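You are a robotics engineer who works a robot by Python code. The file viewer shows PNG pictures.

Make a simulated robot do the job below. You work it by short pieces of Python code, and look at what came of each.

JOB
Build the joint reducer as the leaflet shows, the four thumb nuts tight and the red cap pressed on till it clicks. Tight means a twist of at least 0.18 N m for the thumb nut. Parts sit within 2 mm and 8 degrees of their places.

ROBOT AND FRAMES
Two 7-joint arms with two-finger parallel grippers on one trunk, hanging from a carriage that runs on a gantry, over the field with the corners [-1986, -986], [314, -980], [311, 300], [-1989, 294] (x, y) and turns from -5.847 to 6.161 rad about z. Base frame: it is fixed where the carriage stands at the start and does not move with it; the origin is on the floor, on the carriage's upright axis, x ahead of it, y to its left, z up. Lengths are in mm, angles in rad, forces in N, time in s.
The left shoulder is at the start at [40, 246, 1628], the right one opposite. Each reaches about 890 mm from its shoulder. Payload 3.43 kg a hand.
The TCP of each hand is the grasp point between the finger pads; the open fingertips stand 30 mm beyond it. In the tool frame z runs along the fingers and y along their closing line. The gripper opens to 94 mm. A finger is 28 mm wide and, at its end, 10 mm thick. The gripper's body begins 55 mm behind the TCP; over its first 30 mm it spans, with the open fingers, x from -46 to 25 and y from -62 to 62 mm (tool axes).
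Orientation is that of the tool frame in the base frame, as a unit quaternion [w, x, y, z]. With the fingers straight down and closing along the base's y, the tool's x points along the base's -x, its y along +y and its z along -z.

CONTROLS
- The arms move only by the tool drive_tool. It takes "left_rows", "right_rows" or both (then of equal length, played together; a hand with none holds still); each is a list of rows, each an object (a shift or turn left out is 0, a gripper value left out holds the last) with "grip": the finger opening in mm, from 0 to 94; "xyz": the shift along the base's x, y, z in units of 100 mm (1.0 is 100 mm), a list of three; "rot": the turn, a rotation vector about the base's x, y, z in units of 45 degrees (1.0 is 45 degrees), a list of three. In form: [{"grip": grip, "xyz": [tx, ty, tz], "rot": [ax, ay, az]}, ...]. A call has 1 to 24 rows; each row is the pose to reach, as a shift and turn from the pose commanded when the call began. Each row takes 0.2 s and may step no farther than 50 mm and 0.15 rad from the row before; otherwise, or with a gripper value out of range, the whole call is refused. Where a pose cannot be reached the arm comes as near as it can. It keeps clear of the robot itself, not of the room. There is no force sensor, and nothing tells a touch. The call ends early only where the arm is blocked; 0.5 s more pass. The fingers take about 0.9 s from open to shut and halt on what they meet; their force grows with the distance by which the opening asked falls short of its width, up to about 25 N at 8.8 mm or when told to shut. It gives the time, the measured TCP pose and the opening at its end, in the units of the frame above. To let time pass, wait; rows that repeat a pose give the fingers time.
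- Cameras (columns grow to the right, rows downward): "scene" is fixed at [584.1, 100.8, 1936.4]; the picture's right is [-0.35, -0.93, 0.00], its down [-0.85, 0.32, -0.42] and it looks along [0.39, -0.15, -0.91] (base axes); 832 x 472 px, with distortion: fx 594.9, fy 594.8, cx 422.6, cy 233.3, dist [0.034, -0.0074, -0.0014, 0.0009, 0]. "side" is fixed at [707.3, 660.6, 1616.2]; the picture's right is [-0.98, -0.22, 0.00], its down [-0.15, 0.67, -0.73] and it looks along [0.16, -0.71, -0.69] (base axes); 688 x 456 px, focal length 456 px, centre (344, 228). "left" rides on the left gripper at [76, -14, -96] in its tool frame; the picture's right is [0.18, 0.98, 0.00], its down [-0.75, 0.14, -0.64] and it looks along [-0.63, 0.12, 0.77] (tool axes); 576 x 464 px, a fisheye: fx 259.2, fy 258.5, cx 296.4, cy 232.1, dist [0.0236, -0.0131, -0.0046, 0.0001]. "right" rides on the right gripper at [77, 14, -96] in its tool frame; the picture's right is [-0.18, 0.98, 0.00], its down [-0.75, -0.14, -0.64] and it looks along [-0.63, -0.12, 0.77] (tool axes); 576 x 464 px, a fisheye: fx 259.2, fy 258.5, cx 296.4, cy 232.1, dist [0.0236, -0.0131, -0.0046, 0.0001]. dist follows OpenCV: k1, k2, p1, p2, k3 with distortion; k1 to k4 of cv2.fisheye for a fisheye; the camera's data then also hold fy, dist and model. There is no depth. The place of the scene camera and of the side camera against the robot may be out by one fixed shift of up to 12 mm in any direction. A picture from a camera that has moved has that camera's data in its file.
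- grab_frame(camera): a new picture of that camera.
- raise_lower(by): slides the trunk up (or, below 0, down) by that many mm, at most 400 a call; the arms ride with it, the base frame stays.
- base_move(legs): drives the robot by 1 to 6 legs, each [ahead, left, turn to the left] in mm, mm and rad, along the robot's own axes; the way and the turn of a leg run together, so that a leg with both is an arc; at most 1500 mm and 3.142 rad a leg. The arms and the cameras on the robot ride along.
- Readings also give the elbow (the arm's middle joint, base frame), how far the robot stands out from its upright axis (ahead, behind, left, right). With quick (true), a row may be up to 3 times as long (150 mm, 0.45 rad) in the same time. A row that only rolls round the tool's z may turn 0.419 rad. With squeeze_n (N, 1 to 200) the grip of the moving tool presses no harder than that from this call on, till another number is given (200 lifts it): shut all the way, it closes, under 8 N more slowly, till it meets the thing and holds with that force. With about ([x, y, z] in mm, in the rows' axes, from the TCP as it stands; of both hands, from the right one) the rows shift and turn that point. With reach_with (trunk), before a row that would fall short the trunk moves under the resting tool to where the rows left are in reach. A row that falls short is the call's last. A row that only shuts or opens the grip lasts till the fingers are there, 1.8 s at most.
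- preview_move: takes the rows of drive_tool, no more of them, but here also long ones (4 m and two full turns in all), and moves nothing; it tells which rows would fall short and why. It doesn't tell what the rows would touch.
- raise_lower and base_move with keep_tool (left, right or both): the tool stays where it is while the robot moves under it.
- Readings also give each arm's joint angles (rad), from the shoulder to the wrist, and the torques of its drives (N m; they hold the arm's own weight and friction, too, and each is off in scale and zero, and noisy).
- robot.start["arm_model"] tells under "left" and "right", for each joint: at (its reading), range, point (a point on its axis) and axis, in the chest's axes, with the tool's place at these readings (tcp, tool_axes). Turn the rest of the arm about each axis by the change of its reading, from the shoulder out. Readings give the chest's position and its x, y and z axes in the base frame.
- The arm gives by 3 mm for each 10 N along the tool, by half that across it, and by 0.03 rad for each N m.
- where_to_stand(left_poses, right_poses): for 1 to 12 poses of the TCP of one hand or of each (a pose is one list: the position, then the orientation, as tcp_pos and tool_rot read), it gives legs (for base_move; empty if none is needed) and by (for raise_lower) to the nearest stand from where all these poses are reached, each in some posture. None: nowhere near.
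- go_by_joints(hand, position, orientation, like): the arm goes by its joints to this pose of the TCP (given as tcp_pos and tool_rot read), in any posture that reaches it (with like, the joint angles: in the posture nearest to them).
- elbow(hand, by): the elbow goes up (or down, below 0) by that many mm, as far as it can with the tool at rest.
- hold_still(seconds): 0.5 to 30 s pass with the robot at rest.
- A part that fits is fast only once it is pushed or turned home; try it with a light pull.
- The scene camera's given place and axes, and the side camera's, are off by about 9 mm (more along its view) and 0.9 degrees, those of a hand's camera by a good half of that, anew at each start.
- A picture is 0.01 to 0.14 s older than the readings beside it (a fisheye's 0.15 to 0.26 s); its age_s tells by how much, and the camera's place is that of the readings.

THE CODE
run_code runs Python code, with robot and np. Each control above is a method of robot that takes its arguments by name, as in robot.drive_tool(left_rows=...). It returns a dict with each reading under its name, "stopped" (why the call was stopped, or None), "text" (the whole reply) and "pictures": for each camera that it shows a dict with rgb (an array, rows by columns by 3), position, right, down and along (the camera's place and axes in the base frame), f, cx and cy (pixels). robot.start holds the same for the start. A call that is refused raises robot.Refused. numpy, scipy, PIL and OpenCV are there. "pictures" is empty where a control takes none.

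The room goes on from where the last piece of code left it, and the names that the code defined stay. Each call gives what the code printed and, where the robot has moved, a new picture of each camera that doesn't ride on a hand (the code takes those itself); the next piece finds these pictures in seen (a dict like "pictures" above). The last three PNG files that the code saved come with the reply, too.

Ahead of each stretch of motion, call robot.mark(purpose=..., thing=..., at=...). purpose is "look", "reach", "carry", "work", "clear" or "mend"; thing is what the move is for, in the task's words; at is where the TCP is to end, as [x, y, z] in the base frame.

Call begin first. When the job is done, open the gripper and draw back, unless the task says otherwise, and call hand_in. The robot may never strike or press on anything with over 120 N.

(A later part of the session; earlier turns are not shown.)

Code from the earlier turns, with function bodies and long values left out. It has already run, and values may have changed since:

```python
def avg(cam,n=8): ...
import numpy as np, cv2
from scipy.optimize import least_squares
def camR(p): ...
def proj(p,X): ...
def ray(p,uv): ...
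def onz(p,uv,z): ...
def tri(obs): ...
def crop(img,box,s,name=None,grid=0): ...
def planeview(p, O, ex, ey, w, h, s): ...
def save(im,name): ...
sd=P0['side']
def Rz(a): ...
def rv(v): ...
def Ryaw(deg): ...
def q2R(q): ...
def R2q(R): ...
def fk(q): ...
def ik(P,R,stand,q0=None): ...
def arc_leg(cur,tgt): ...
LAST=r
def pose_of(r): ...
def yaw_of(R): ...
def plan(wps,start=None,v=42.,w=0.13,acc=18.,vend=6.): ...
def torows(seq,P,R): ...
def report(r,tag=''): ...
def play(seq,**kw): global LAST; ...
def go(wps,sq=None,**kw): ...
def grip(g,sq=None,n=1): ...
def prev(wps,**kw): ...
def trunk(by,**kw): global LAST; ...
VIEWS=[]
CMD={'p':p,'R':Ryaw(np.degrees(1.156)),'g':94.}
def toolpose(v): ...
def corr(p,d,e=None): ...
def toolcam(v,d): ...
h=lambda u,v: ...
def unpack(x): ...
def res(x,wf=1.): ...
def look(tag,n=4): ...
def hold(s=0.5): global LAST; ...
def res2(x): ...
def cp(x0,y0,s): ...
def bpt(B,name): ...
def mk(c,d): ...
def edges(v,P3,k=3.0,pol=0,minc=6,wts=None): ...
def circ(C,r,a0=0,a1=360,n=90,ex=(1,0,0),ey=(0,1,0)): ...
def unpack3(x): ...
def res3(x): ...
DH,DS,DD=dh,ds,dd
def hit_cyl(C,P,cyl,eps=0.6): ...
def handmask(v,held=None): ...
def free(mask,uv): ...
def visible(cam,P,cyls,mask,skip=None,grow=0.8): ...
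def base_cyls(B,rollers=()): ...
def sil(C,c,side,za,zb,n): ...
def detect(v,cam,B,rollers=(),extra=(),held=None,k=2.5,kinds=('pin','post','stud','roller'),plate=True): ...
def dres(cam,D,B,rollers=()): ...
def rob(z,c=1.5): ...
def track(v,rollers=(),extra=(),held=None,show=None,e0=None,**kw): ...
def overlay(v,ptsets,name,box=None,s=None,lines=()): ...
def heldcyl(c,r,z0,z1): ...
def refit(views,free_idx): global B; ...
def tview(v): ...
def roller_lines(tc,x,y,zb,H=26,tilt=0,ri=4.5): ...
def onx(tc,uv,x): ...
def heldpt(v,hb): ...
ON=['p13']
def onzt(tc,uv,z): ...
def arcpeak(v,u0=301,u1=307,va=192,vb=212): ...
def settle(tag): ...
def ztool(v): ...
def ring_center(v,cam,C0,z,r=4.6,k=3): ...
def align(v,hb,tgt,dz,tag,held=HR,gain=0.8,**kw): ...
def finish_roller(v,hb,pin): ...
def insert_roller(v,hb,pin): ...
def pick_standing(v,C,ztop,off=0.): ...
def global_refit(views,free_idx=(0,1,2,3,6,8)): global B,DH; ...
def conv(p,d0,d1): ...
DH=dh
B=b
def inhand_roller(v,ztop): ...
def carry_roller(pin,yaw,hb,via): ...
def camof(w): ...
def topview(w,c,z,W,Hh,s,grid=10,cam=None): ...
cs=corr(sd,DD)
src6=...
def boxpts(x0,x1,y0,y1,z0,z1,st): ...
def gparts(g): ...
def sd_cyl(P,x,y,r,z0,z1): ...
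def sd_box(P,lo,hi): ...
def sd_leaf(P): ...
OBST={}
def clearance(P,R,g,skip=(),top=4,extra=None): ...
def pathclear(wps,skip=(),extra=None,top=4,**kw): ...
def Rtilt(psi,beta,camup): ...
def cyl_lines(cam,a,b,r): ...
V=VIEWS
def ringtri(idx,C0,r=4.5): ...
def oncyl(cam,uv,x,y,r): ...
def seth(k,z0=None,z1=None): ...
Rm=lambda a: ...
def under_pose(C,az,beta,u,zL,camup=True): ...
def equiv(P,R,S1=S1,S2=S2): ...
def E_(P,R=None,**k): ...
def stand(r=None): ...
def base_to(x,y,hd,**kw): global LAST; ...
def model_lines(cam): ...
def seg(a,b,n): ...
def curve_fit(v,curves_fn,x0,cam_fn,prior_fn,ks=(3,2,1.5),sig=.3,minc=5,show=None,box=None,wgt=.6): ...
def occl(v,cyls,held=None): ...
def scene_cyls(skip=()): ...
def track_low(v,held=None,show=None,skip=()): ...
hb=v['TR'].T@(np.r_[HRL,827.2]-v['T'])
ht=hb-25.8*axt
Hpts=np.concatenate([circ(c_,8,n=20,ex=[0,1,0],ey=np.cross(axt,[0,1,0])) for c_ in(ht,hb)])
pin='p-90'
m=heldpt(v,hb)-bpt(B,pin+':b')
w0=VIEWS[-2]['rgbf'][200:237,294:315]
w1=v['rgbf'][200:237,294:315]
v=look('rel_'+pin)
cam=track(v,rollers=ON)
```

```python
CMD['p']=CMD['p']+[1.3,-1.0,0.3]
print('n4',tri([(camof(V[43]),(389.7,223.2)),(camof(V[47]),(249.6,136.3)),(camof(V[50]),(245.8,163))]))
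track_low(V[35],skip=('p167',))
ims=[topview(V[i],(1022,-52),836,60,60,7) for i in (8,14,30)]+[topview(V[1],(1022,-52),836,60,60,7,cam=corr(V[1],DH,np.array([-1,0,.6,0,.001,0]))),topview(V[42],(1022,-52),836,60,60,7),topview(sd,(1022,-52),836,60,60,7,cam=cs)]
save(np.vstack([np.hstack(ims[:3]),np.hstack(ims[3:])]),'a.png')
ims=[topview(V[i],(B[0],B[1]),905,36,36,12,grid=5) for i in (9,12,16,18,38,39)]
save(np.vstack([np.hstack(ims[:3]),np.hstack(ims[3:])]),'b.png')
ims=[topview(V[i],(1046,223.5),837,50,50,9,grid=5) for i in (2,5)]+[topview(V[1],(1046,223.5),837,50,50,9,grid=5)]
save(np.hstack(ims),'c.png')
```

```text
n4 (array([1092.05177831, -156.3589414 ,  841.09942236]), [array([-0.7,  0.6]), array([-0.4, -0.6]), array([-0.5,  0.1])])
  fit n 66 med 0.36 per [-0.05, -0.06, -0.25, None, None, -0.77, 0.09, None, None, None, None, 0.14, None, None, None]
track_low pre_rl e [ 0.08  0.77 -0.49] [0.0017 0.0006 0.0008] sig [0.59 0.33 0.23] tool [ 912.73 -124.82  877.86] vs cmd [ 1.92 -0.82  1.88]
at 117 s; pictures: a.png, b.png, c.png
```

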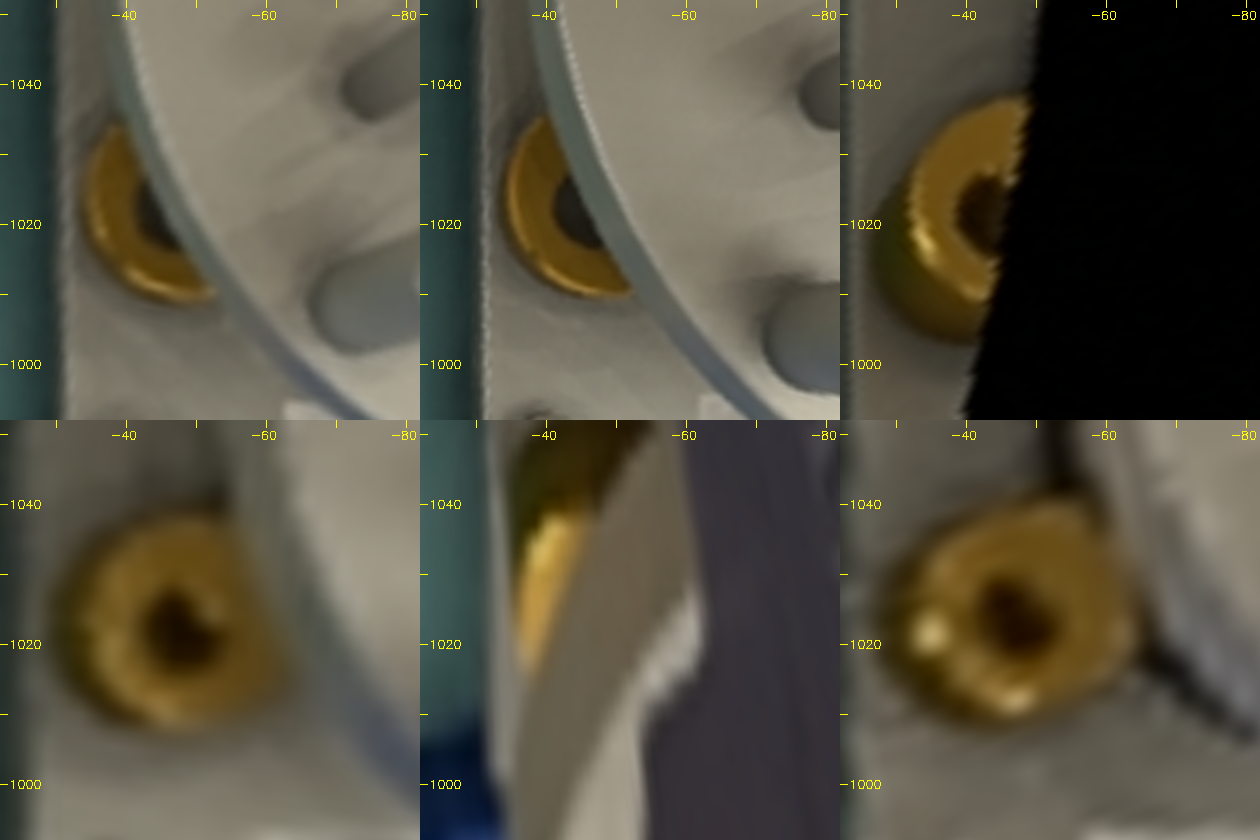

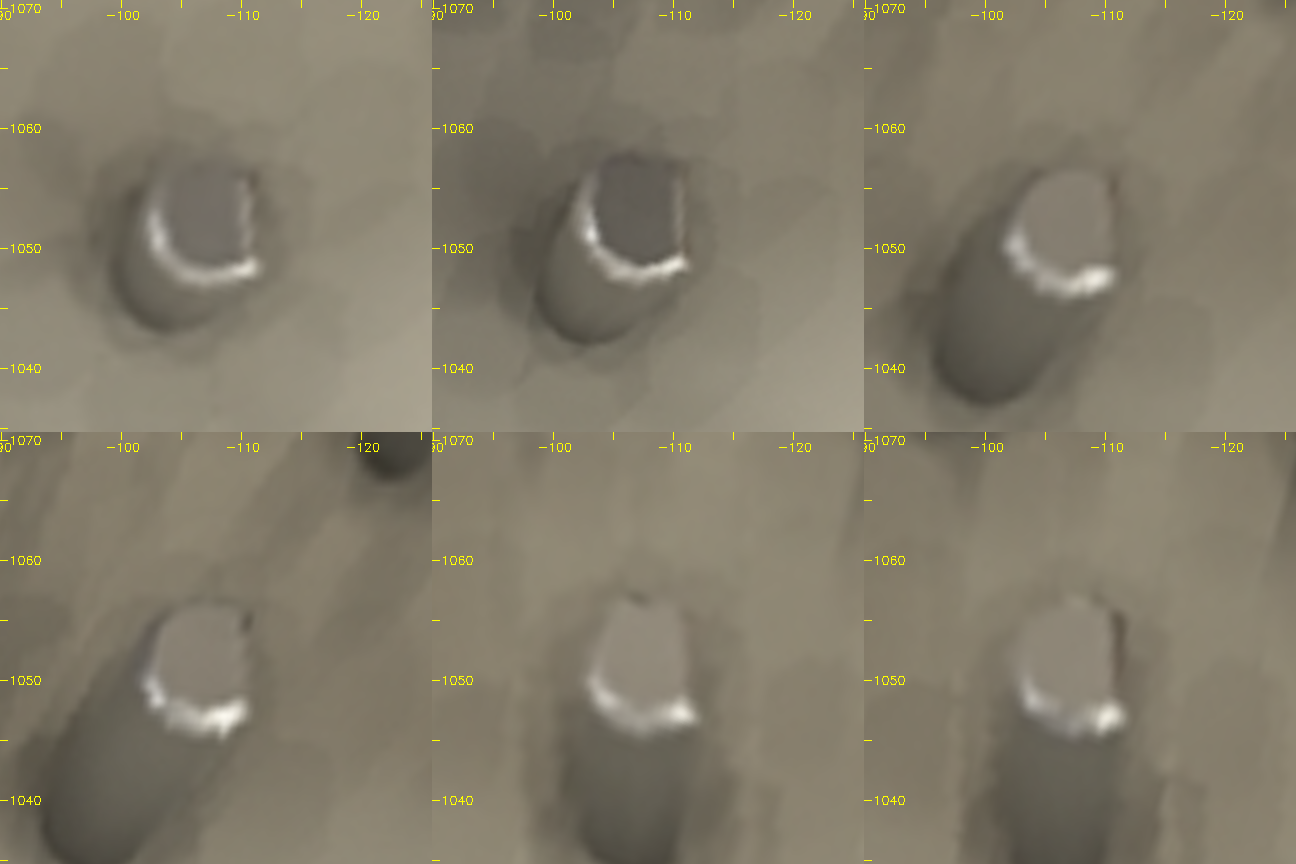

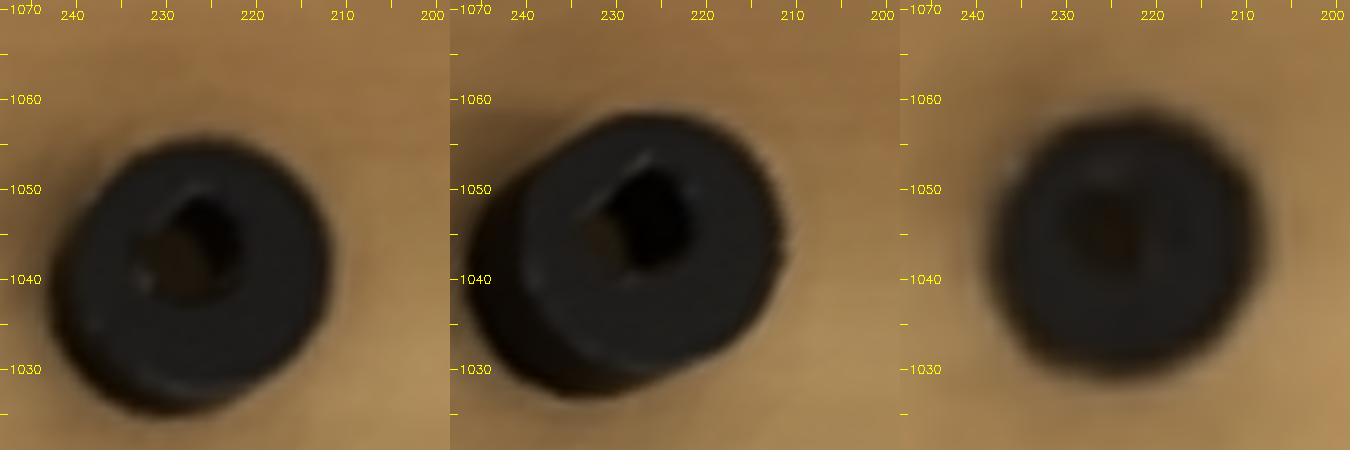

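```python
def multi_circle(views,C0,r0,arcs,k=2.,freez=True,show=None,opt=None):
    x=np.r_[C0,r0]
    for kk in(3,k,1.5):
        ob=[]
        for w,(a0,a1) in zip(views,arcs):
            cam=camof(w); uv,ok,st=edges(cam,circ(x[:3],x[3],a0,a1,max(6,int(abs(a1-a0)/7))),k=kk,minc=5,**(opt or {})); ob.append((cam,uv[ok]))
        def f(x): return np.concatenate([np.linalg.norm((onz(c,uv,x[2])-x[:3])[:,:2],axis=1)-x[3] for c,uv in ob]+[[(x[2]-C0[2])/(3 if freez else .01),(x[3]-r0)/3]])
        s=least_squares(f,x,loss='cauchy',f_scale=.3); x=s.x
    print('circle',x.round(2),'n',len(s.fun),'med',np.median(np.abs(s.fun)).round(2)); return x
xc=multi_circle([V[8],V[14]],[1024,-49.5,835.5],14.7,[(45,185),(35,185)],freez=False)
cam35=camof(V[35]); c=cp(260,135,9)
for p in[(1003,440),(1276,420)]:
    d=ray(cam35,c(*p)); w=xc[:2]-cam35['position'][:2]; hh=d[:2]/np.linalg.norm(d[:2]); print('side r',round(hh[0]*w[1]-hh[1]*w[0],1))
print([oncyl(cam35,c(*p),xc[0],xc[1],xc[3]).round(1) for p in[(1140,352),(1160,432)]])
# the box on the gripper's back, from the fixed cameras at the start
cs=corr(sd,DD); Tt=np.array([578.9,-276.2,1179.9]); Rt=Ryaw(0); cc=cp(470,0,7)
for nm,p in dict(box_lo_out=(725-630,420),box_lo_in=(810-630,425),box_hi_out=(745-630,268),tip=(820-630,792)).items():
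    d=ray(cs,cc(*p)); 
    print(nm,[(Rt.T@(cs['position']+d*(Tt[1]+yy-cs['position'][1])/d[1]-Tt)).round(0) for yy in((20,30) if nm!='tip' else (57,))])
```

```text
circle [1024.33  -48.93  835.5    14.42] n 34 med 0.13
side r 15.5
side r -13.9
[array([1010.2,  -51.8,  827.4]), array([1010.1,  -51.5,  835.9])]
box_lo_out [array([-49.,  20., -62.]), array([-49.,  30., -66.])]
box_lo_in [array([-25.,  20., -63.]), array([-26.,  30., -67.])]
box_hi_out [array([ -52.,   20., -105.]), array([ -52.,   30., -108.])]
tip [array([-3., 57., 30.])]
at 117 s; pictures: none, as the robot has not moved
```

```python
src6=src6.replace("boxpts(-46,-26,-47,47,-120,-55,4)","boxpts(-47,-26,-30,30,-110,-62,3)"); _keep=dict(OBST); exec(src6); OBST.update(_keep)
CAM=np.array([1024.3,-49.3]); OBST['cam']=('cyl',CAM[0],CAM[1],14.6,827,836.3); OBST['n4']=('cyl',1092,-156.3,13.2,827,841.6)
ZB=827.0; seth('bplate',z1=ZB)
# the left board after its shift
w=V[42]; cam=camof(w); print('board corners',onz(cam,h(258,135),828).round(),onz(cam,h(345,469),828).round())
print('washer rails',[onz(cam,h(*p),838).round() for p in[(229,398),(258,398),(240,415),(268,415)]])
def low_pose(C,az,beta,uL,zL):
    R=Rtilt(az+180,beta,True); out=np.array([np.cos(np.radians(az)),np.sin(np.radians(az)),0])
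    return np.array([C[0],C[1],zL])-out*uL-R@[-14,0,30],R,out
for az in(112,116,120):
  for beta in(66,68,70,72):
    us=np.arange(4,-8,-.25)
    for u in us:
        P_,R_,out=low_pose(CAM,az,beta,u,ZB+1.2)
        if clearance(P_,R_,29,skip=[k for k in OBST if k!='round'],top=1)[0][0]>=0.9: break
    print(az,beta,'uL',u,'axis covered from z',round(ZB+1.2+max(0,-u)*np.tan(np.radians(beta)),1),clearance(P_,R_,36,skip=('round','bplate','cam'),top=4))
```

```text
board corners [1183.   39.  828.] [929.  45. 828.]
washer rails [array([1048.,   85.,  838.]), array([1048.,   69.,  838.]), array([1030.,   85.,  838.]), array([1030.,   69.,  838.])]
112 66 uL -4.5 axis covered from z 838.3 [(3.0, 'finger', 'screw-11'), (5.6, 'body', 'railsL'), (7.5, 'body', 'boardL'), (7.9, 'finger', 'table')]
112 68 uL -2.0 axis covered from z 833.2 [(3.5, 'finger', 'screw-11'), (4.1, 'body', 'boardL'), (5.1, 'body', 'railsL'), (7.9, 'finger', 'table')]
112 70 uL -0.5 axis covered from z 829.6 [(0.7, 'body', 'boardL'), (3.5, 'finger', 'screw-11'), (5.1, 'body', 'railsL'), (7.9, 'finger', 'table')]
112 72 uL 2.25 axis covered from z 828.2 [(-2.8, 'body', 'boardL'), (3.9, 'finger', 'screw-11'), (4.9, 'body', 'table'), (5.1, 'body', 'railsL')]
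116 66 uL -3.5 axis covered from z 836.1 [(3.9, 'finger', 'screw-11'), (7.5, 'body', 'boardL'), (7.9, 'finger', 'table'), (11.3, 'finger', 'blue')]
116 68 uL -1.25 axis covered from z 831.3 [(4.1, 'body', 'boardL'), (4.3, 'finger', 'screw-11'), (7.9, 'finger', 'table'), (10.6, 'finger', 'motor')]
116 70 uL 0.5 axis covered from z 828.2 [(0.7, 'body', 'boardL'), (4.4, 'finger', 'screw-11'), (7.9, 'finger', 'table'), (8.4, 'body', 'table')]
116 72 uL 3.0 axis covered from z 828.2 [(-2.8, 'body', 'boardL'), (4.5, 'finger', 'screw-11'), (4.9, 'body', 'table'), (7.7, 'wrist', 'pegs')]
120 66 uL -4.5 axis covered from z 838.3 [(4.2, 'finger', 'screw-11'), (7.5, 'body', 'boardL'), (7.9, 'finger', 'table'), (10.7, 'finger', 'blue')]
120 68 uL -2.0 axis covered from z 833.2 [(4.1, 'body', 'boardL'), (4.7, 'finger', 'screw-11'), (7.9, 'finger', 'table'), (8.5, 'body', 'blue')]
120 70 uL -0.5 axis covered from z 829.6 [(0.7, 'body', 'boardL'), (4.6, 'finger', 'screw-11'), (6.9, 'body', 'blue'), (7.9, 'finger', 'table')]
120 72 uL 2.25 axis covered from z 828.2 [(-2.8, 'body', 'boardL'), (4.7, 'body', 'blue'), (4.8, 'finger', 'screw-11'), (4.9, 'body', 'table')]
at 117 s; pictures: none, as the robot has not moved
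```

```python
Pc,Rc_,outc=low_pose(CAM,116.2,68.5,-0.8,ZB+1.2); Ppre=Pc-Rc_[:,2]*42+[0,0,3]; print(Pc,Ppre)
W=[dict(p=CMD['p']+[0,-8,62],r=18,v=30),dict(p=[1015,-40,985],R=Rtilt(-68,35,True),g=38,r=45),dict(p=Ppre+[0,0,35],R=Rc_,r=15),dict(p=Ppre,v=20)]
prev(W,w=.145); print(pathclear(W,skip=('p-90',),w=.145,top=6))
Rs_=Rtilt(-100,68.5,True); Ps=np.array([B[0],B[1]-2.5,898])-Rs_@(Rc_.T@(np.r_[CAM,827.3]-Pc))
prev(W+[dict(p=Pc,r=0),dict(p=Ppre,r=0),dict(p=Ppre+[0,0,100]),dict(p=Ps+[0,0,30],R=Rs_),dict(p=Ps)],w=.145); print(Ps,clearance(Ps,Rs_,36,skip=('shaft',),top=5))
st=stand()
for P_,R_ in((Pc,Rc_),(Ps,Rs_)):
    for q0 in([1.2,2,-1.9,1.5,-1,0,0],[0,1.7,-1.5,1.5,0,-.5,0],[.3,.3,.6,1.3,0,-1,0]):
        q,e,el=ik(P_,R_,st,q0); print(q.round(2),round(e,1),el.round())
```

```text
[1013.88862538  -28.1412929   852.22088275] [996.6356637    6.921355   870.61393428]
17 rows: right hand would fall short: row 14, 15, 16, 17 (row 14: joint 1 at its end (1 is at the shoulder); short by 19.0 mm and 0.122 rad; another posture of the arm reaches the last pose; with reach_with the robot looks for a place from which the rows are in reach)
[(9.4, 12, 'finger', 's135stud'), (9.8, 0, 'finger', 'round'), (16.1, 0, 'finger', 'p-141'), (16.4, 0, 'finger', 'p-39'), (17.3, 16, 'finger', 'blue'), (17.9, 13, 'finger', 's135')]
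28 rows: right hand would fall short: row 12, 13, 14, 15, 16, 17, 18, 19, 20, 21, 22, 23, 24 (row 12: joint 1 at its end (1 is at the shoulder); short by 9.0 mm and 0.052 rad; another posture of the arm reaches the last pose; with reach_with the robot looks for a place from which the rows are in reach)
[1056.81672948  -87.13356118  922.92088275] [(4.1, 'finger', 's45stud'), (10.3, 'finger', 'p116'), (10.9, 'finger', 'p13'), (12.5, 'finger', 's45'), (13.4, 'finger', 'p64')]
[ 1.29  0.97 -2.56  1.25 -1.46 -0.22  1.31] 12.9 [ 872.   86. 1215.]
[ 1.29  0.97 -2.56  1.25 -1.46 -0.22  1.31] 12.9 [ 872.   86. 1215.]
[-0.45  0.86  0.09  1.52 -0.   -1.98 -0.88] 0.0 [ 780. -154. 1084.]
[-1.14  2.01 -0.08  1.32 -1.37  0.28  1.31] 61.6 [ 893.   30. 1327.]
[-1.14  2.01 -0.08  1.32 -1.37  0.28  1.31] 61.6 [ 893.   30. 1327.]
[-0.2   0.86  0.37  1.04 -0.   -2.   -0.96] 59.5 [ 803. -106. 1082.]
at 117 s; pictures: scene, side
```

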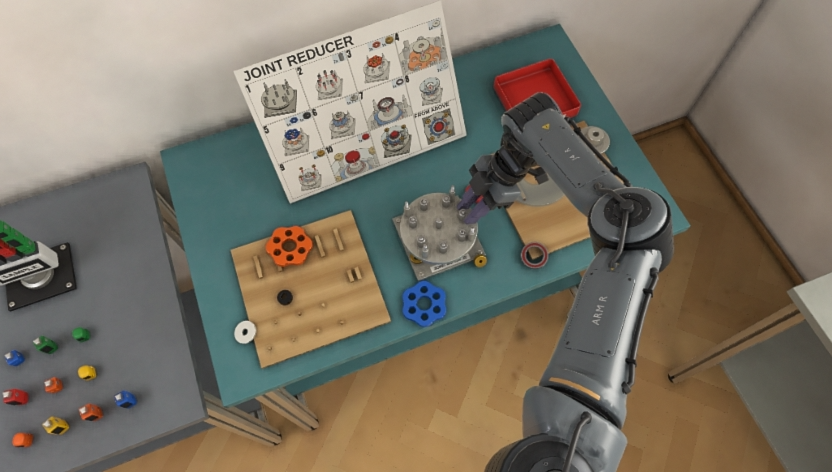

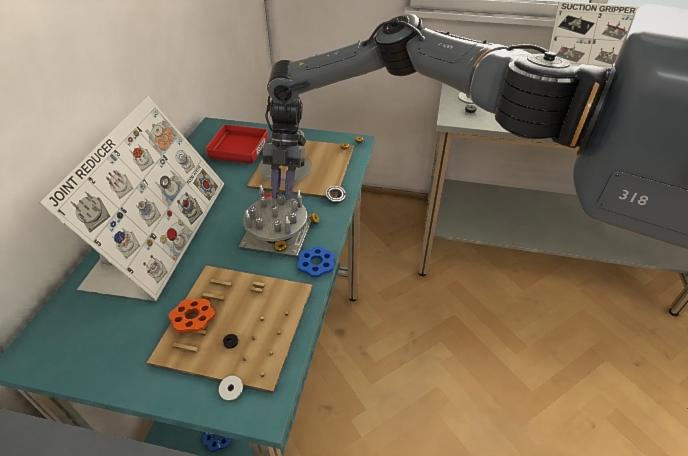

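```python
S1=stand()
def pv(wps,**kw):
    seq=plan(wps,**kw); n=len(seq)
    if n>24: seq=[seq[int(round(i))] for i in np.linspace(0,n-1,24)]
    t=robot.preview_move(right_rows=torows(seq,CMD['p'],CMD['R']))['text']; return t
def pvrows(poses):
    t=robot.preview_move(right_rows=torows([(np.array(p,float),R,30.) for p,R in poses],CMD['p'],CMD['R']))['text']
    return 'OK' if 'every row' in t else t[t.find('(row'):][:95]
import time; t0=time.time()
for y in(160,230,290):
  for hd in(50,72,90):
    for zt in(1200,1295,1390):
        S2=(309,y,np.radians(hd),zt); e_=lambda P,R:equiv(np.array(P,float),R,S1,S2)
        poses=[(CMD['p']+[0,-8,70],CMD['R']),e_([1015,-40,990],Rtilt(-68,20,True)),e_(Ppre+[0,0,40],Rc_),e_(Ppre,Rc_),e_(Pc,Rc_),e_(Ppre+[0,0,110],Rc_),e_(Ps+[0,0,35],Rs_),e_(Ps,Rs_)]
        print(y,hd,zt,pvrows(poses))
print(time.time()-t0)
```

```text
160 50 1200 (row 3: joint 1, 2, 5 at its end (1 is at the shoulder); short by 5.0 mm and 0.035 rad; another
160 50 1295 (row 3: joint 1 at its end (1 is at the shoulder); short by 35.0 mm and 0.314 rad; another post
160 50 1390 (row 3: joint 3, 5 at its end (1 is at the shoulder); short by 3.0 mm and 0.035 rad; another po
160 72 1200 OK
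160 72 1295 (row 3: joint 1, 5 at its end (1 is at the shoulder); short by 10.0 mm and 0.087 rad; another p
160 72 1390 (row 6: joint 3, 5 at its end (1 is at the shoulder); short by 28.0 mm and 0.0 rad; another pos
160 90 1200 OK
160 90 1295 OK
160 90 1390 OK
230 50 1200 (row 4: joint 1, 5 at its end (1 is at the shoulder); short by 34.0 mm and 0.0 rad; another pos
230 50 1295 (row 3: joint 1 at its end (1 is at the shoulder); short by 29.0 mm and 0.244 rad; another post
230 50 1390 (row 6: joint 3, 5 at its end (1 is at the shoulder); short by 46.0 mm and 0.0 rad; another pos
230 72 1200 OK
230 72 1295 (row 4: joint 1, 5 at its end (1 is at the shoulder); short by 39.0 mm and 0.017 rad; another p
230 72 1390 (row 6: joint 3, 5 at its end (1 is at the shoulder); short by 5.0 mm and 0.0 rad; another post
230 90 1200 OK
230 90 1295 OK
230 90 1390 OK
290 50 1200 (row 4: joint 1, 5 at its end (1 is at the shoulder); short by 15.0 mm and 0.0 rad; another pos
290 50 1295 (row 3: joint 1 at its end (1 is at the shoulder); short by 22.0 mm and 0.175 rad; another post
290 50 1390 (row 6: joint 3, 5 at its end (1 is at the shoulder); short by 23.0 mm and 0.0 rad; another pos
290 72 1200 OK
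290 72 1295 OK
290 72 1390 (row 8: joint 3 at its end (1 is at the shoulder); short by 20.0 mm and 0.0 rad; another postur
290 90 1200 OK
290 90 1295 OK
290 90 1390 (row 8: the arm is stretched; short by 6.0 mm and 0.0 rad; the last pose is in reach with the t
17.22320318222046
at 117 s; pictures: scene, side
```

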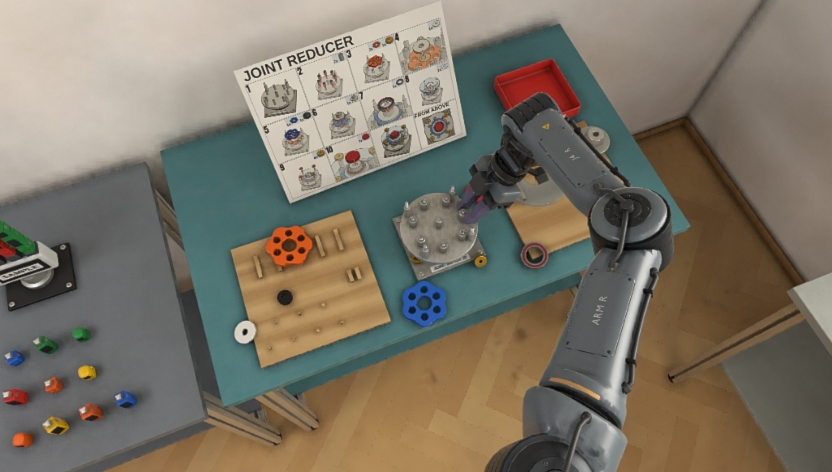

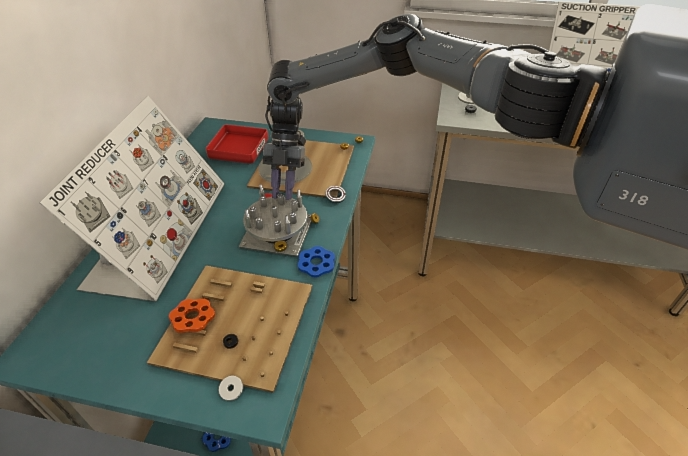

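```python
robot.mark(purpose='clear',thing='roller',at=[1030,-200,1000])
W=[dict(p=CMD['p']+[0,-8,58],r=18,v=30),dict(p=[1010,-235,1000],R=Rtilt(-84,5,True),g=38)]
prev(W,w=.145); print(pathclear(W,skip=('p-90',),w=.145)); go(W,w=.145)
robot.mark(purpose='reach',thing='brass cam',at=Pc.tolist())
base_to(308,170,np.pi/2); print(CMD['p'])
W=[dict(p=Ppre+[-4,8,45],R=Rc_,r=15),dict(p=Ppre,v=20)]
prev(W,w=.145); print(pathclear(W,w=.145,top=6)); prev(W+[dict(p=Pc,r=0),dict(p=Ppre,r=0),dict(p=Ppre+[0,0,100]),dict(p=Ps+[0,0,30],R=Rs_),dict(p=Ps)],w=.145)
```

```text
8 rows: every row is in reach
[(9.2, 0, 'finger', 'round'), (16.1, 0, 'finger', 'p-141'), (16.4, 0, 'finger', 'p-39'), (20.0, 0, 'finger', 's-135')]
[8 rows] t 119.0 tcp [1009.7 -235.  1001.1] err [-0.3  0.   1.1] rerr [-0.003  0.002  0.001] gap 37.5 q [ 1.22  2.33 -1.7   1.57 -1.21  0.16  0.41] tq [-6.0, 8.19, 7.24, -1.64, 0.16, -0.16, 0.13] chest 1295.5 
look pre_base 51 n 1 of 2 tcp [1009.45 -234.23 1000.92] err [-0.55  0.77  0.92] [-0.0011  0.0014 -0.0021]
look post_base 52 n 1 of 2 tcp [1051.45  143.1   999.19] err [ 0.35 -0.2  -2.31] [ 0.0002 -0.0021 -0.0013]
base t 120.7 tcp [1051.1  143.3 1001.5] err [-0.5  0.2  1.8] rerr [-0.002 -0.002  0.002] gap 37.5 q [ 1.22  2.34 -1.71  1.58 -1.21  0.16  0.42] tq [-6.35, 7.44, 7.71, -1.59, 0.18, -0.14, 0.13] chest 1295.5 
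stand [ 309.95    28.1      1.254 1295.5  ] [ 305.9    170.75     1.574 1295.5  ]
[1051.59233064  143.05967516  999.7378142 ]
12 rows: every row is in reach
[(17.3, 11, 'finger', 'blue'), (18.5, 11, 'finger', 'round'), (20.7, 11, 'finger', 'bplate'), (21.1, 11, 'finger', 'screw-11'), (21.6, 11, 'body', 'boardL'), (23.4, 11, 'finger', 's135')]
22 rows: every row is in reach
at 121 s; pictures: scene, side
```

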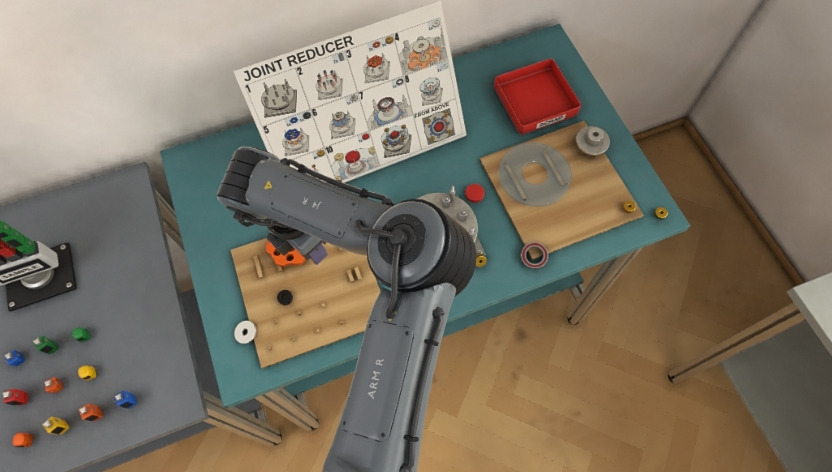

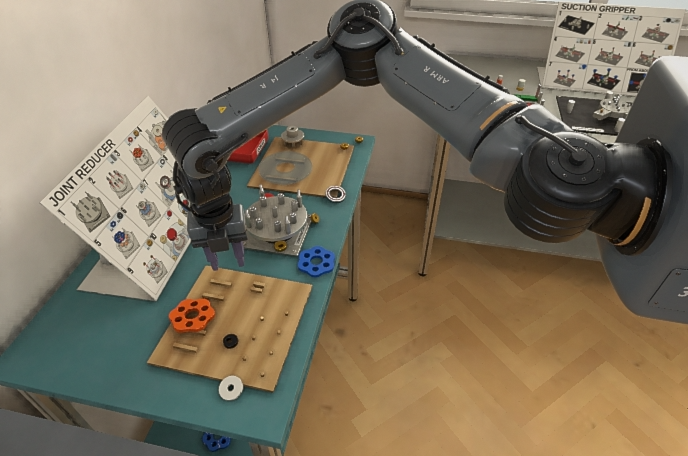

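```python
vB=look('over_board'); crop(vB['rgb'],(0,0,576,464),2,'c.png')
W=[dict(p=Ppre+[-4,8,55],R=Rc_,r=15),dict(p=Ppre+[0,0,12],v=20)]
go(W,w=.145)
def links(r=None):
    r=r or LAST; st=stand(r); p,R,pts=fk(r['right_joint angles']); return {k:(Rz(st[2])@pts[i]+[st[0],st[1],st[3]]).round() for k,i in(('elbow',3),('j5',4),('j6',5))}
print(links())
v=settle('pre_cam'); cam=track_low(v,show='a.png'); crop(v['rgb'],(0,0,576,464),2,'b.png');
```

```text
look over_board 53 n 4 of 5 tcp [1051.45  143.1   999.19] err [-0.14  0.04 -0.55] [ 0.0002 -0.0021 -0.0013]
[12 rows] t 123.5 tcp [997.8   6.4 883.5] err [ 1.2 -0.5  0.9] rerr [-0.001 -0.001 -0.001] gap 37.5 q [ 0.61  1.57 -2.11  1.58 -1.24 -0.42  1.4 ] tq [-0.53, 16.66, -1.57, -0.65, -1.72, -0.22, 0.13] chest 1297.2 
{'elbow': array([ 891.,  215., 1266.]), 'j5': array([921., 236., 984.]), 'j6': array([921., 164., 953.])}
look pre_cam 54 n 4 of 5 tcp [996.99   7.39 884.89] err [0.35 0.47 2.28] [ 0.0012 -0.0016 -0.0017]
  fit n 178 med 0.2 per [0.07, -0.23, None, 0.8, None, -0.02, -0.4, -0.28, 0.17, 0.12, -0.37, 0.01, -0.25, 0.12, -0.72]
track_low pre_cam e [-0.27  1.73 -1.84] [ 0.0015 -0.0004 -0.0013] sig [0.13 0.13 0.22] tool [996.72   9.12 883.05] vs cmd [0.08 2.2  0.43]
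at 124 s; pictures: scene, side, c.png, a.png, b.png
```

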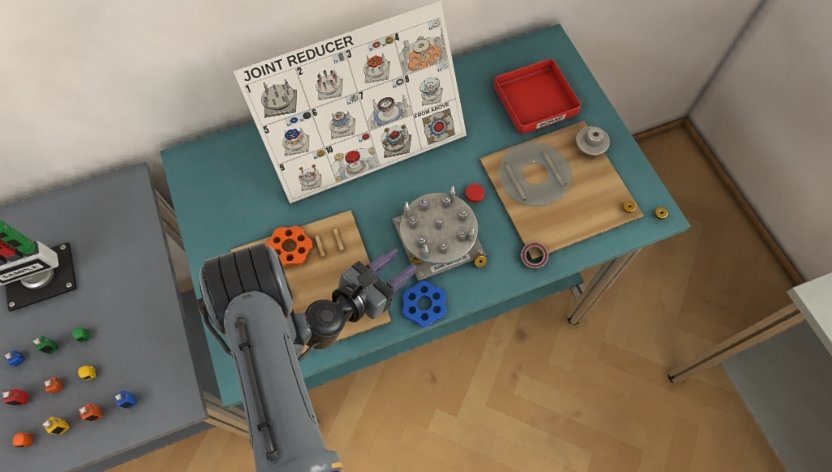

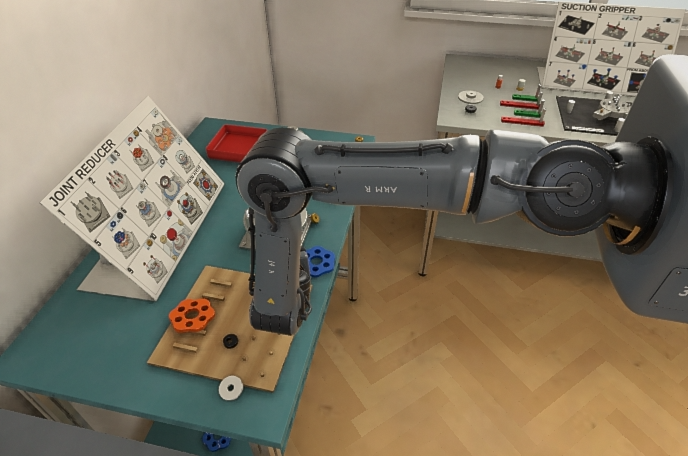

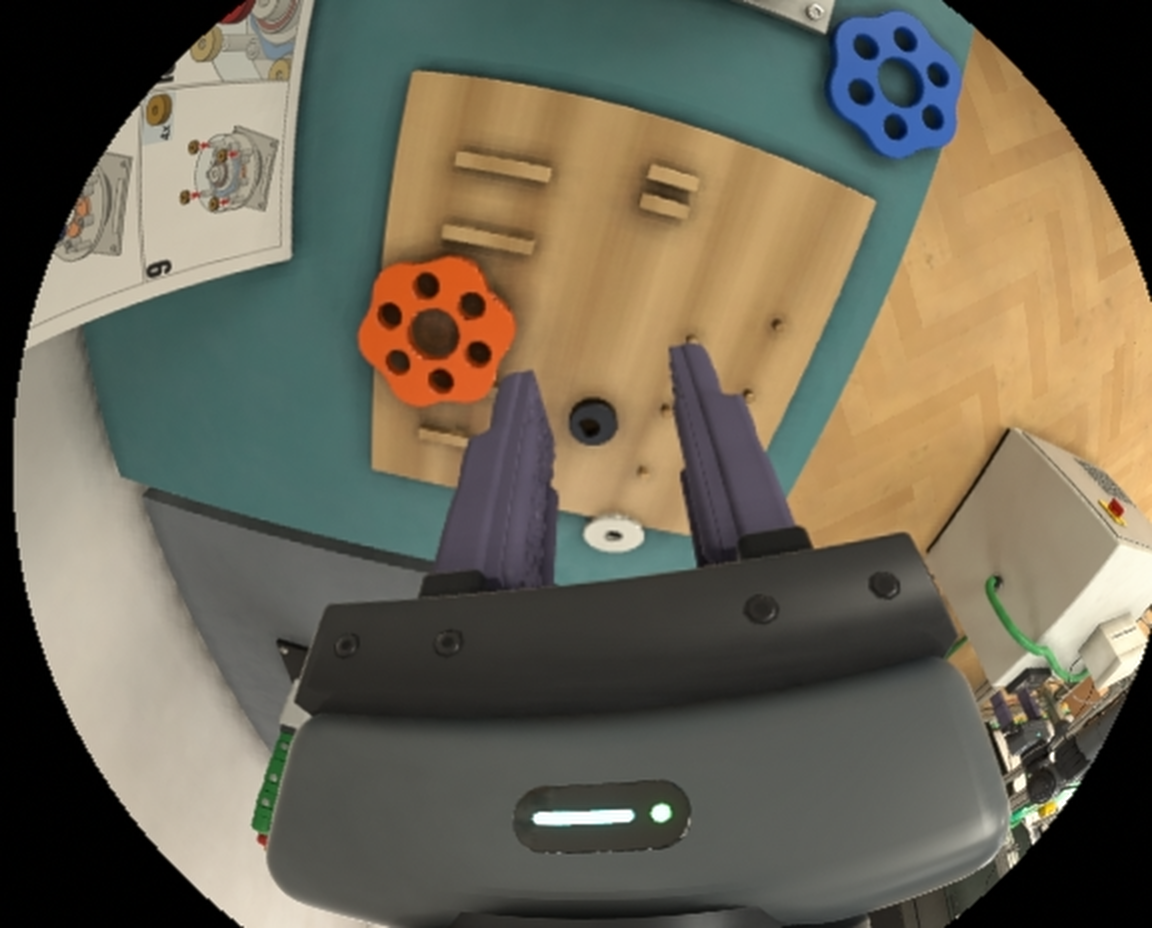

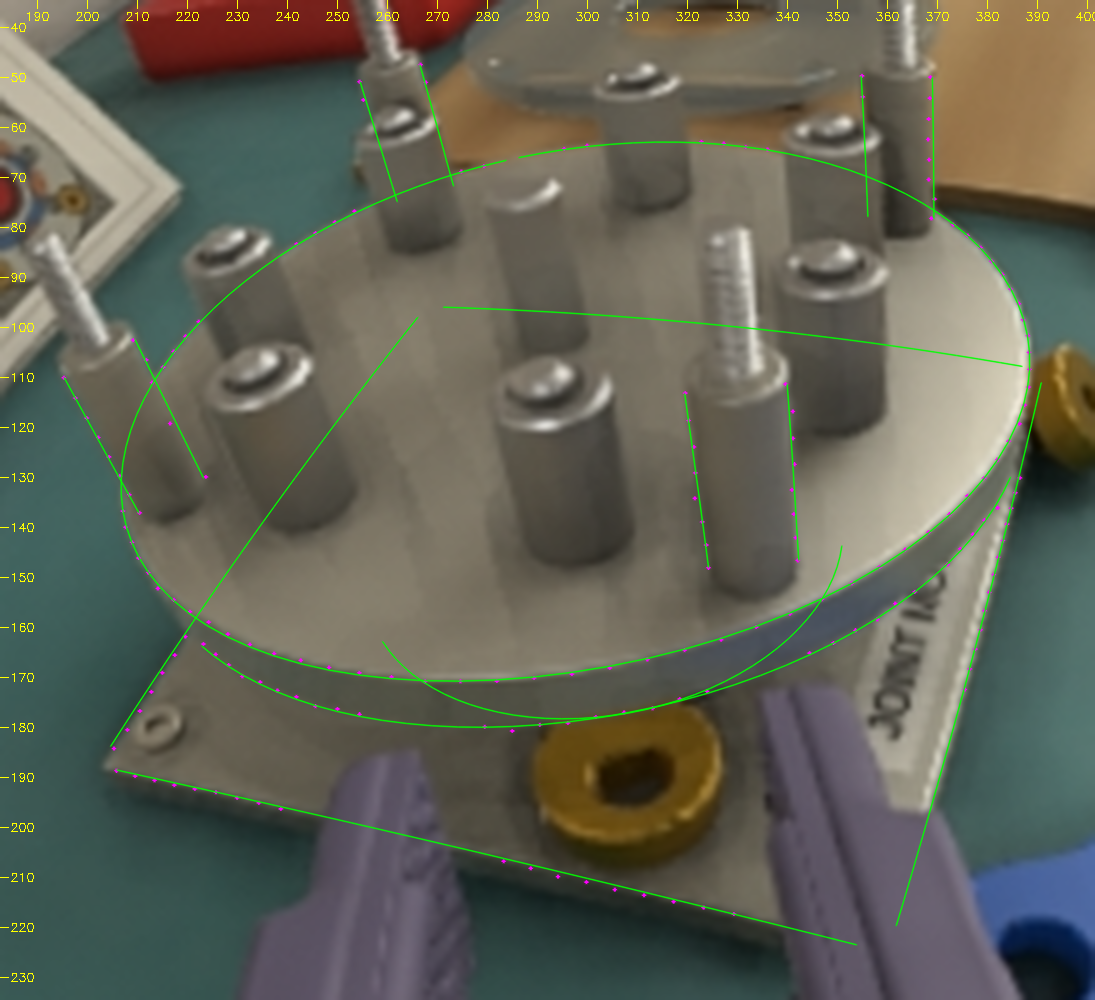

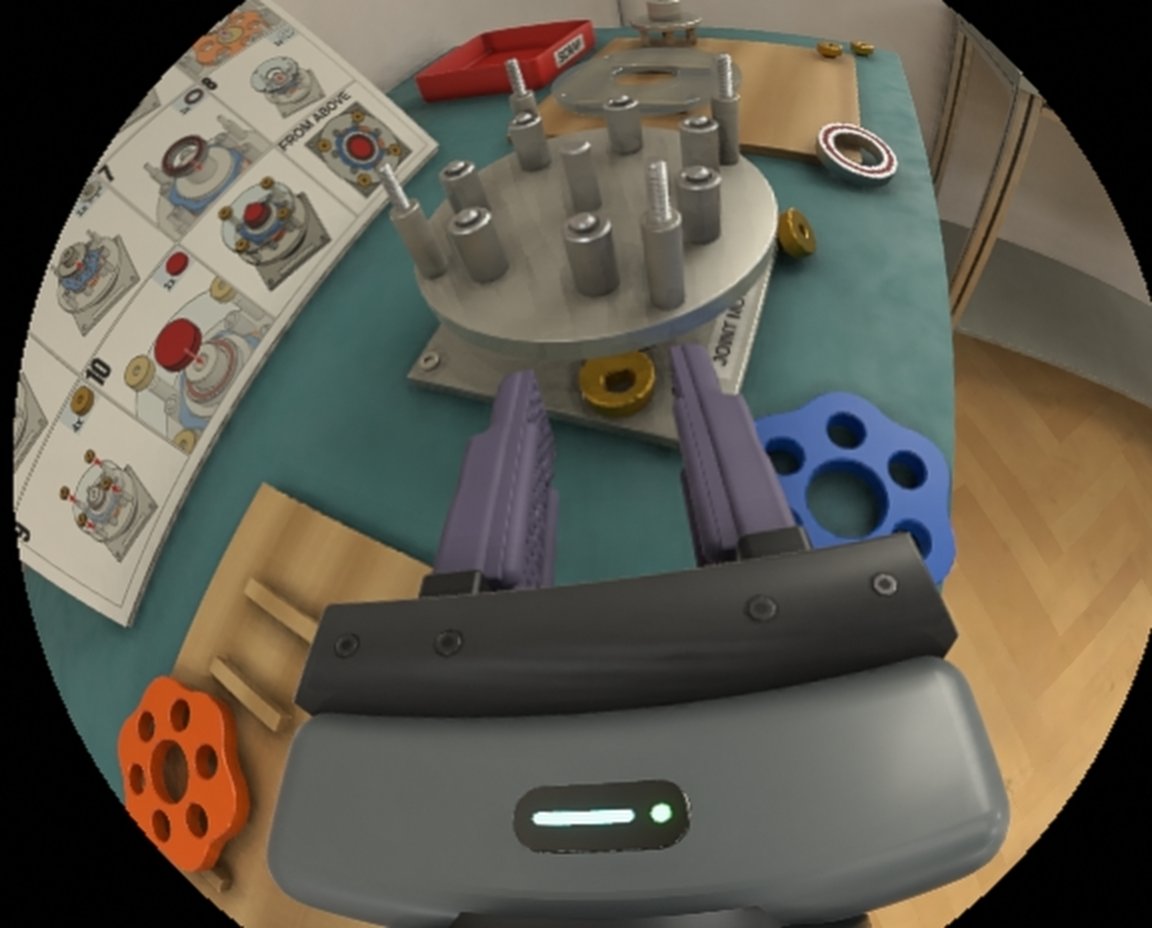

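```python
vC=v
im=topview(v,(1024,-49.3),836,44,44,20,grid=5)
f=lambda x,y:(int((-49.3+22-y)*20),int((1024+22-x)*20))
cv2.circle(im,f(*CAM),int(14.6*20),(0,255,0),1); cv2.circle(im,f(*CAM),3,(0,255,0),-1); save(im,'a.png')
off=(v['T']-CMD['p'])*0.7; print(off)
W=[dict(p=Pc-Rc_[:,2]*34+[0,0,0]-off,r=8,v=14),dict(p=Pc-Rc_[:,2]*9-[0,0,.5]-off,v=10)]; prev(W); print(pathclear([dict(w_,p=w_['p']+off) for w_ in W]))
go(W,vend=3)
v=settle('near_cam'); cam=track_low(v,show='b.png'); print('to go',Pc-v['T'],Rc_.T@(Pc-v['T']),clearance(v['T'],v['TR'],37.5),links())
```

```text
[0.05806806 1.54069848 0.30229967]
5 rows: every row is in reach
[(1.5, 2, 'finger', 'round'), (3.8, 3, 'finger', 'screw-11'), (4.0, 3, 'finger', 'bplate'), (5.7, 3, 'finger', 'cam')]
[5 rows] t 125.2 tcp [1011.3  -22.7  854.9] err [ 1.2 -0.5  0.2] rerr [-0.002 -0.004 -0.003] gap 37.5 q [ 0.51  1.47 -2.17  1.45 -1.08 -0.35  1.39] tq [-0.91, 18.38, -3.4, -0.58, -1.63, -0.13, 0.07] chest 1297.1 
look near_cam 55 n 4 of 5 tcp [1011.58  -21.68  854.94] err [1.45 0.49 0.23] [ 0.0031 -0.0003 -0.0009]
  fit n 164 med 0.23 per [0.0, -0.01, None, 0.98, None, 0.07, -0.32, -0.16, 0.43, -0.07, 0.17, 0.12, -0.16, 0.59, -0.54]
track_low near_cam e [-0.75  1.42  0.02] [-0.     -0.0004 -0.0033] sig [0.09 0.11 0.16] tool [1010.83  -20.25  854.96] vs cmd [0.7  1.92 0.24]
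to go [ 3.05589342 -7.88808026 -2.73899128] [0.54004191 0.74070765 8.84432445] [(1.6, 'finger', 'round'), (3.7, 'finger', 'screw-11'), (3.8, 'finger', 'bplate'), (4.9, 'finger', 'cam')] {'elbow': array([ 887.,  227., 1237.]), 'j5': array([929., 207., 956.]), 'j6': array([934., 135., 925.])}
at 126 s; pictures: scene, side, a.png, b.png
```

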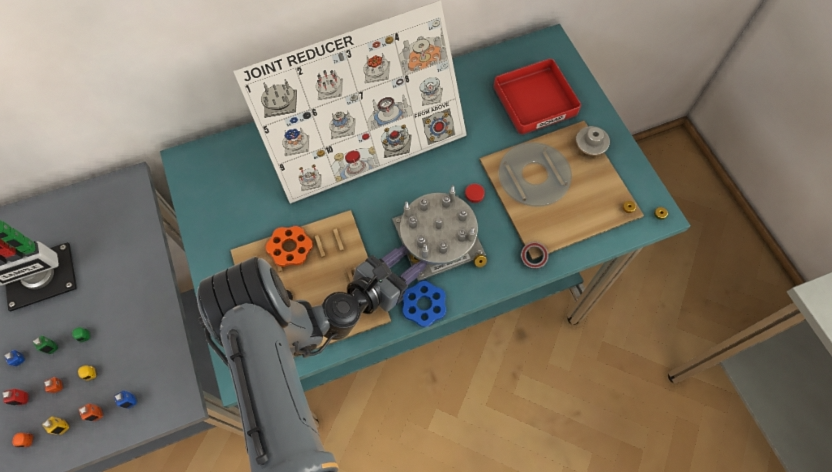

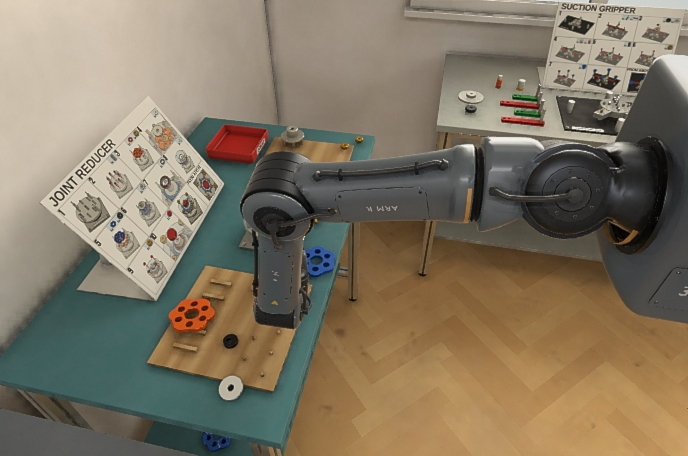

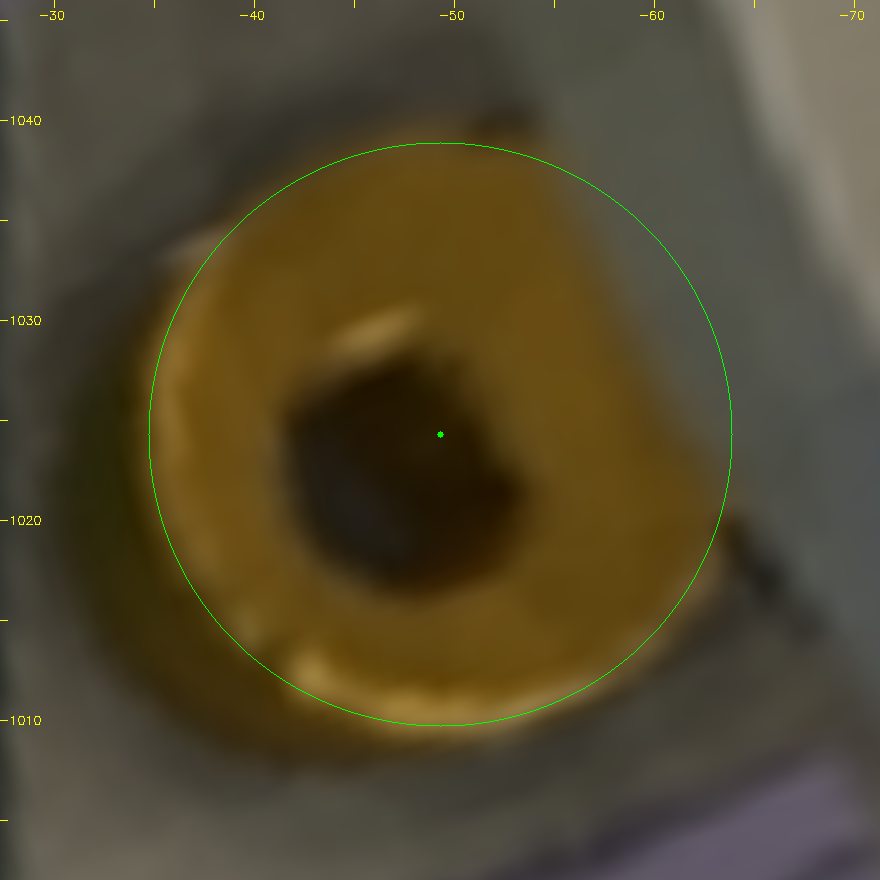

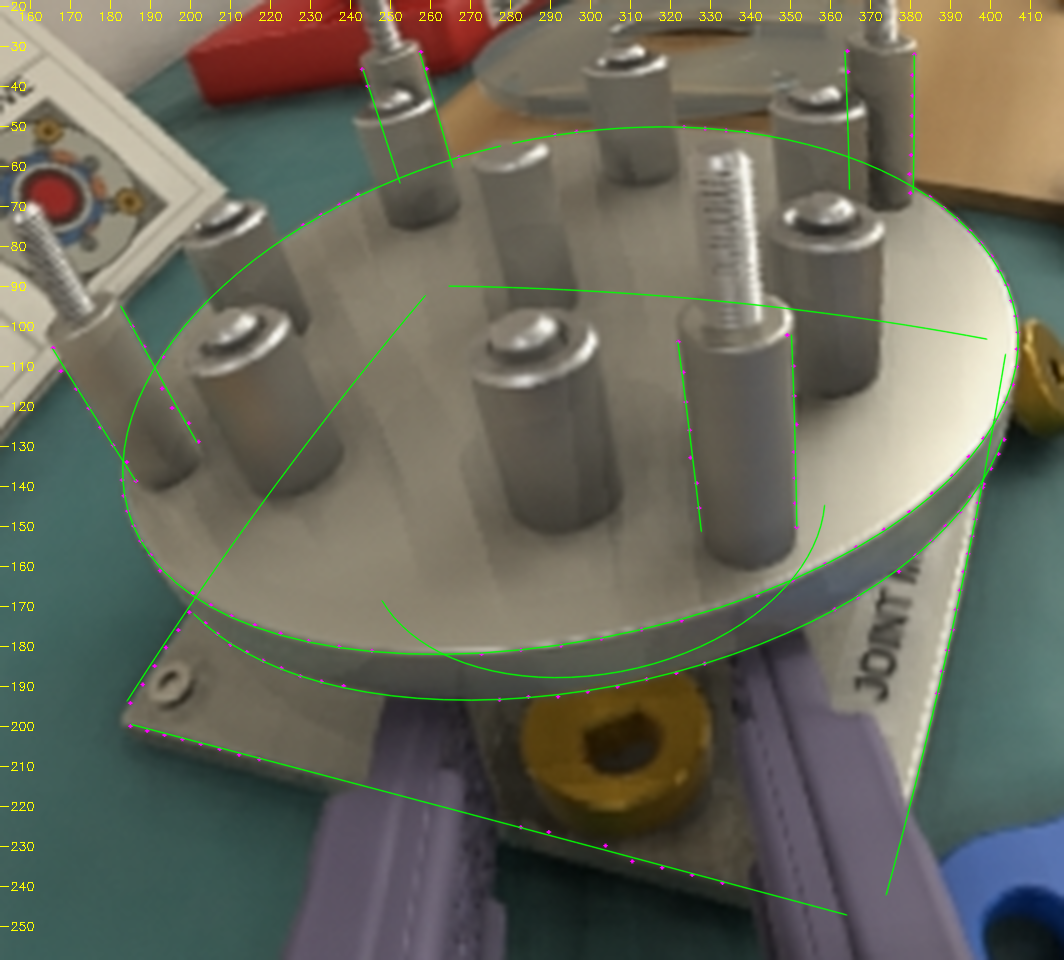

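```python
go([dict(p=CMD['p']+Rc_@[0.2,0.7,9.3],v=5)],vend=3)
v=settle('at_cam'); cam=track_low(v); print('to go',Rc_.T@(Pc-v['T']),clearance(v['T'],v['TR'],37.5),clearance(v['T'],v['TR'],29,skip=('cam',),top=2))
L_=v['T']+v['TR']@[-14,0,30]; print('L past axis',(np.r_[CAM,0]-L_)@outc,L_[2])
crop(v['rgb'],(230,160,380,260),8,'b.png',grid=10);
```

```text
[2 rows] t 126.5 tcp [1013.2  -31.3  852.2] err [-0.2 -1.   0.7] rerr [-0.003  0.    -0.002] gap 37.5 q [ 0.49  1.46 -2.18  1.43 -1.04 -0.34  1.39] tq [-1.02, 18.52, -3.73, -1.04, -1.73, -0.21, 0.13] chest 1297.1 
look at_cam 56 n 4 of 5 tcp [1014.23  -30.15  852.67] err [0.87 0.16 1.17] [ 0.0026 -0.0027 -0.0013]
  fit n 151 med 0.25 per [0.0, 0.06, None, 0.73, None, 0.29, -0.29, -0.03, 0.54, 0.28, 0.11, 0.18, -0.01, 0.83, -0.37]
track_low at_cam e [-0.56  1.3  -0.66] [ 0.0002  0.0013 -0.0036] sig [0.08 0.1  0.15] tool [1013.66  -28.85  852.01] vs cmd [0.31 1.45 0.51]
to go [ 0.00132386 -0.51607966 -0.58120683] [(0.9, 'finger', 'bplate'), (1.1, 'finger', 'round'), (3.2, 'body', 'boardL'), (3.6, 'finger', 'cam')] [(0.7, 'finger', 'round'), (0.9, 'finger', 'bplate')]
L past axis -0.3036726307011191 827.9441969183041
at 127 s; pictures: scene, side, b.png
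```

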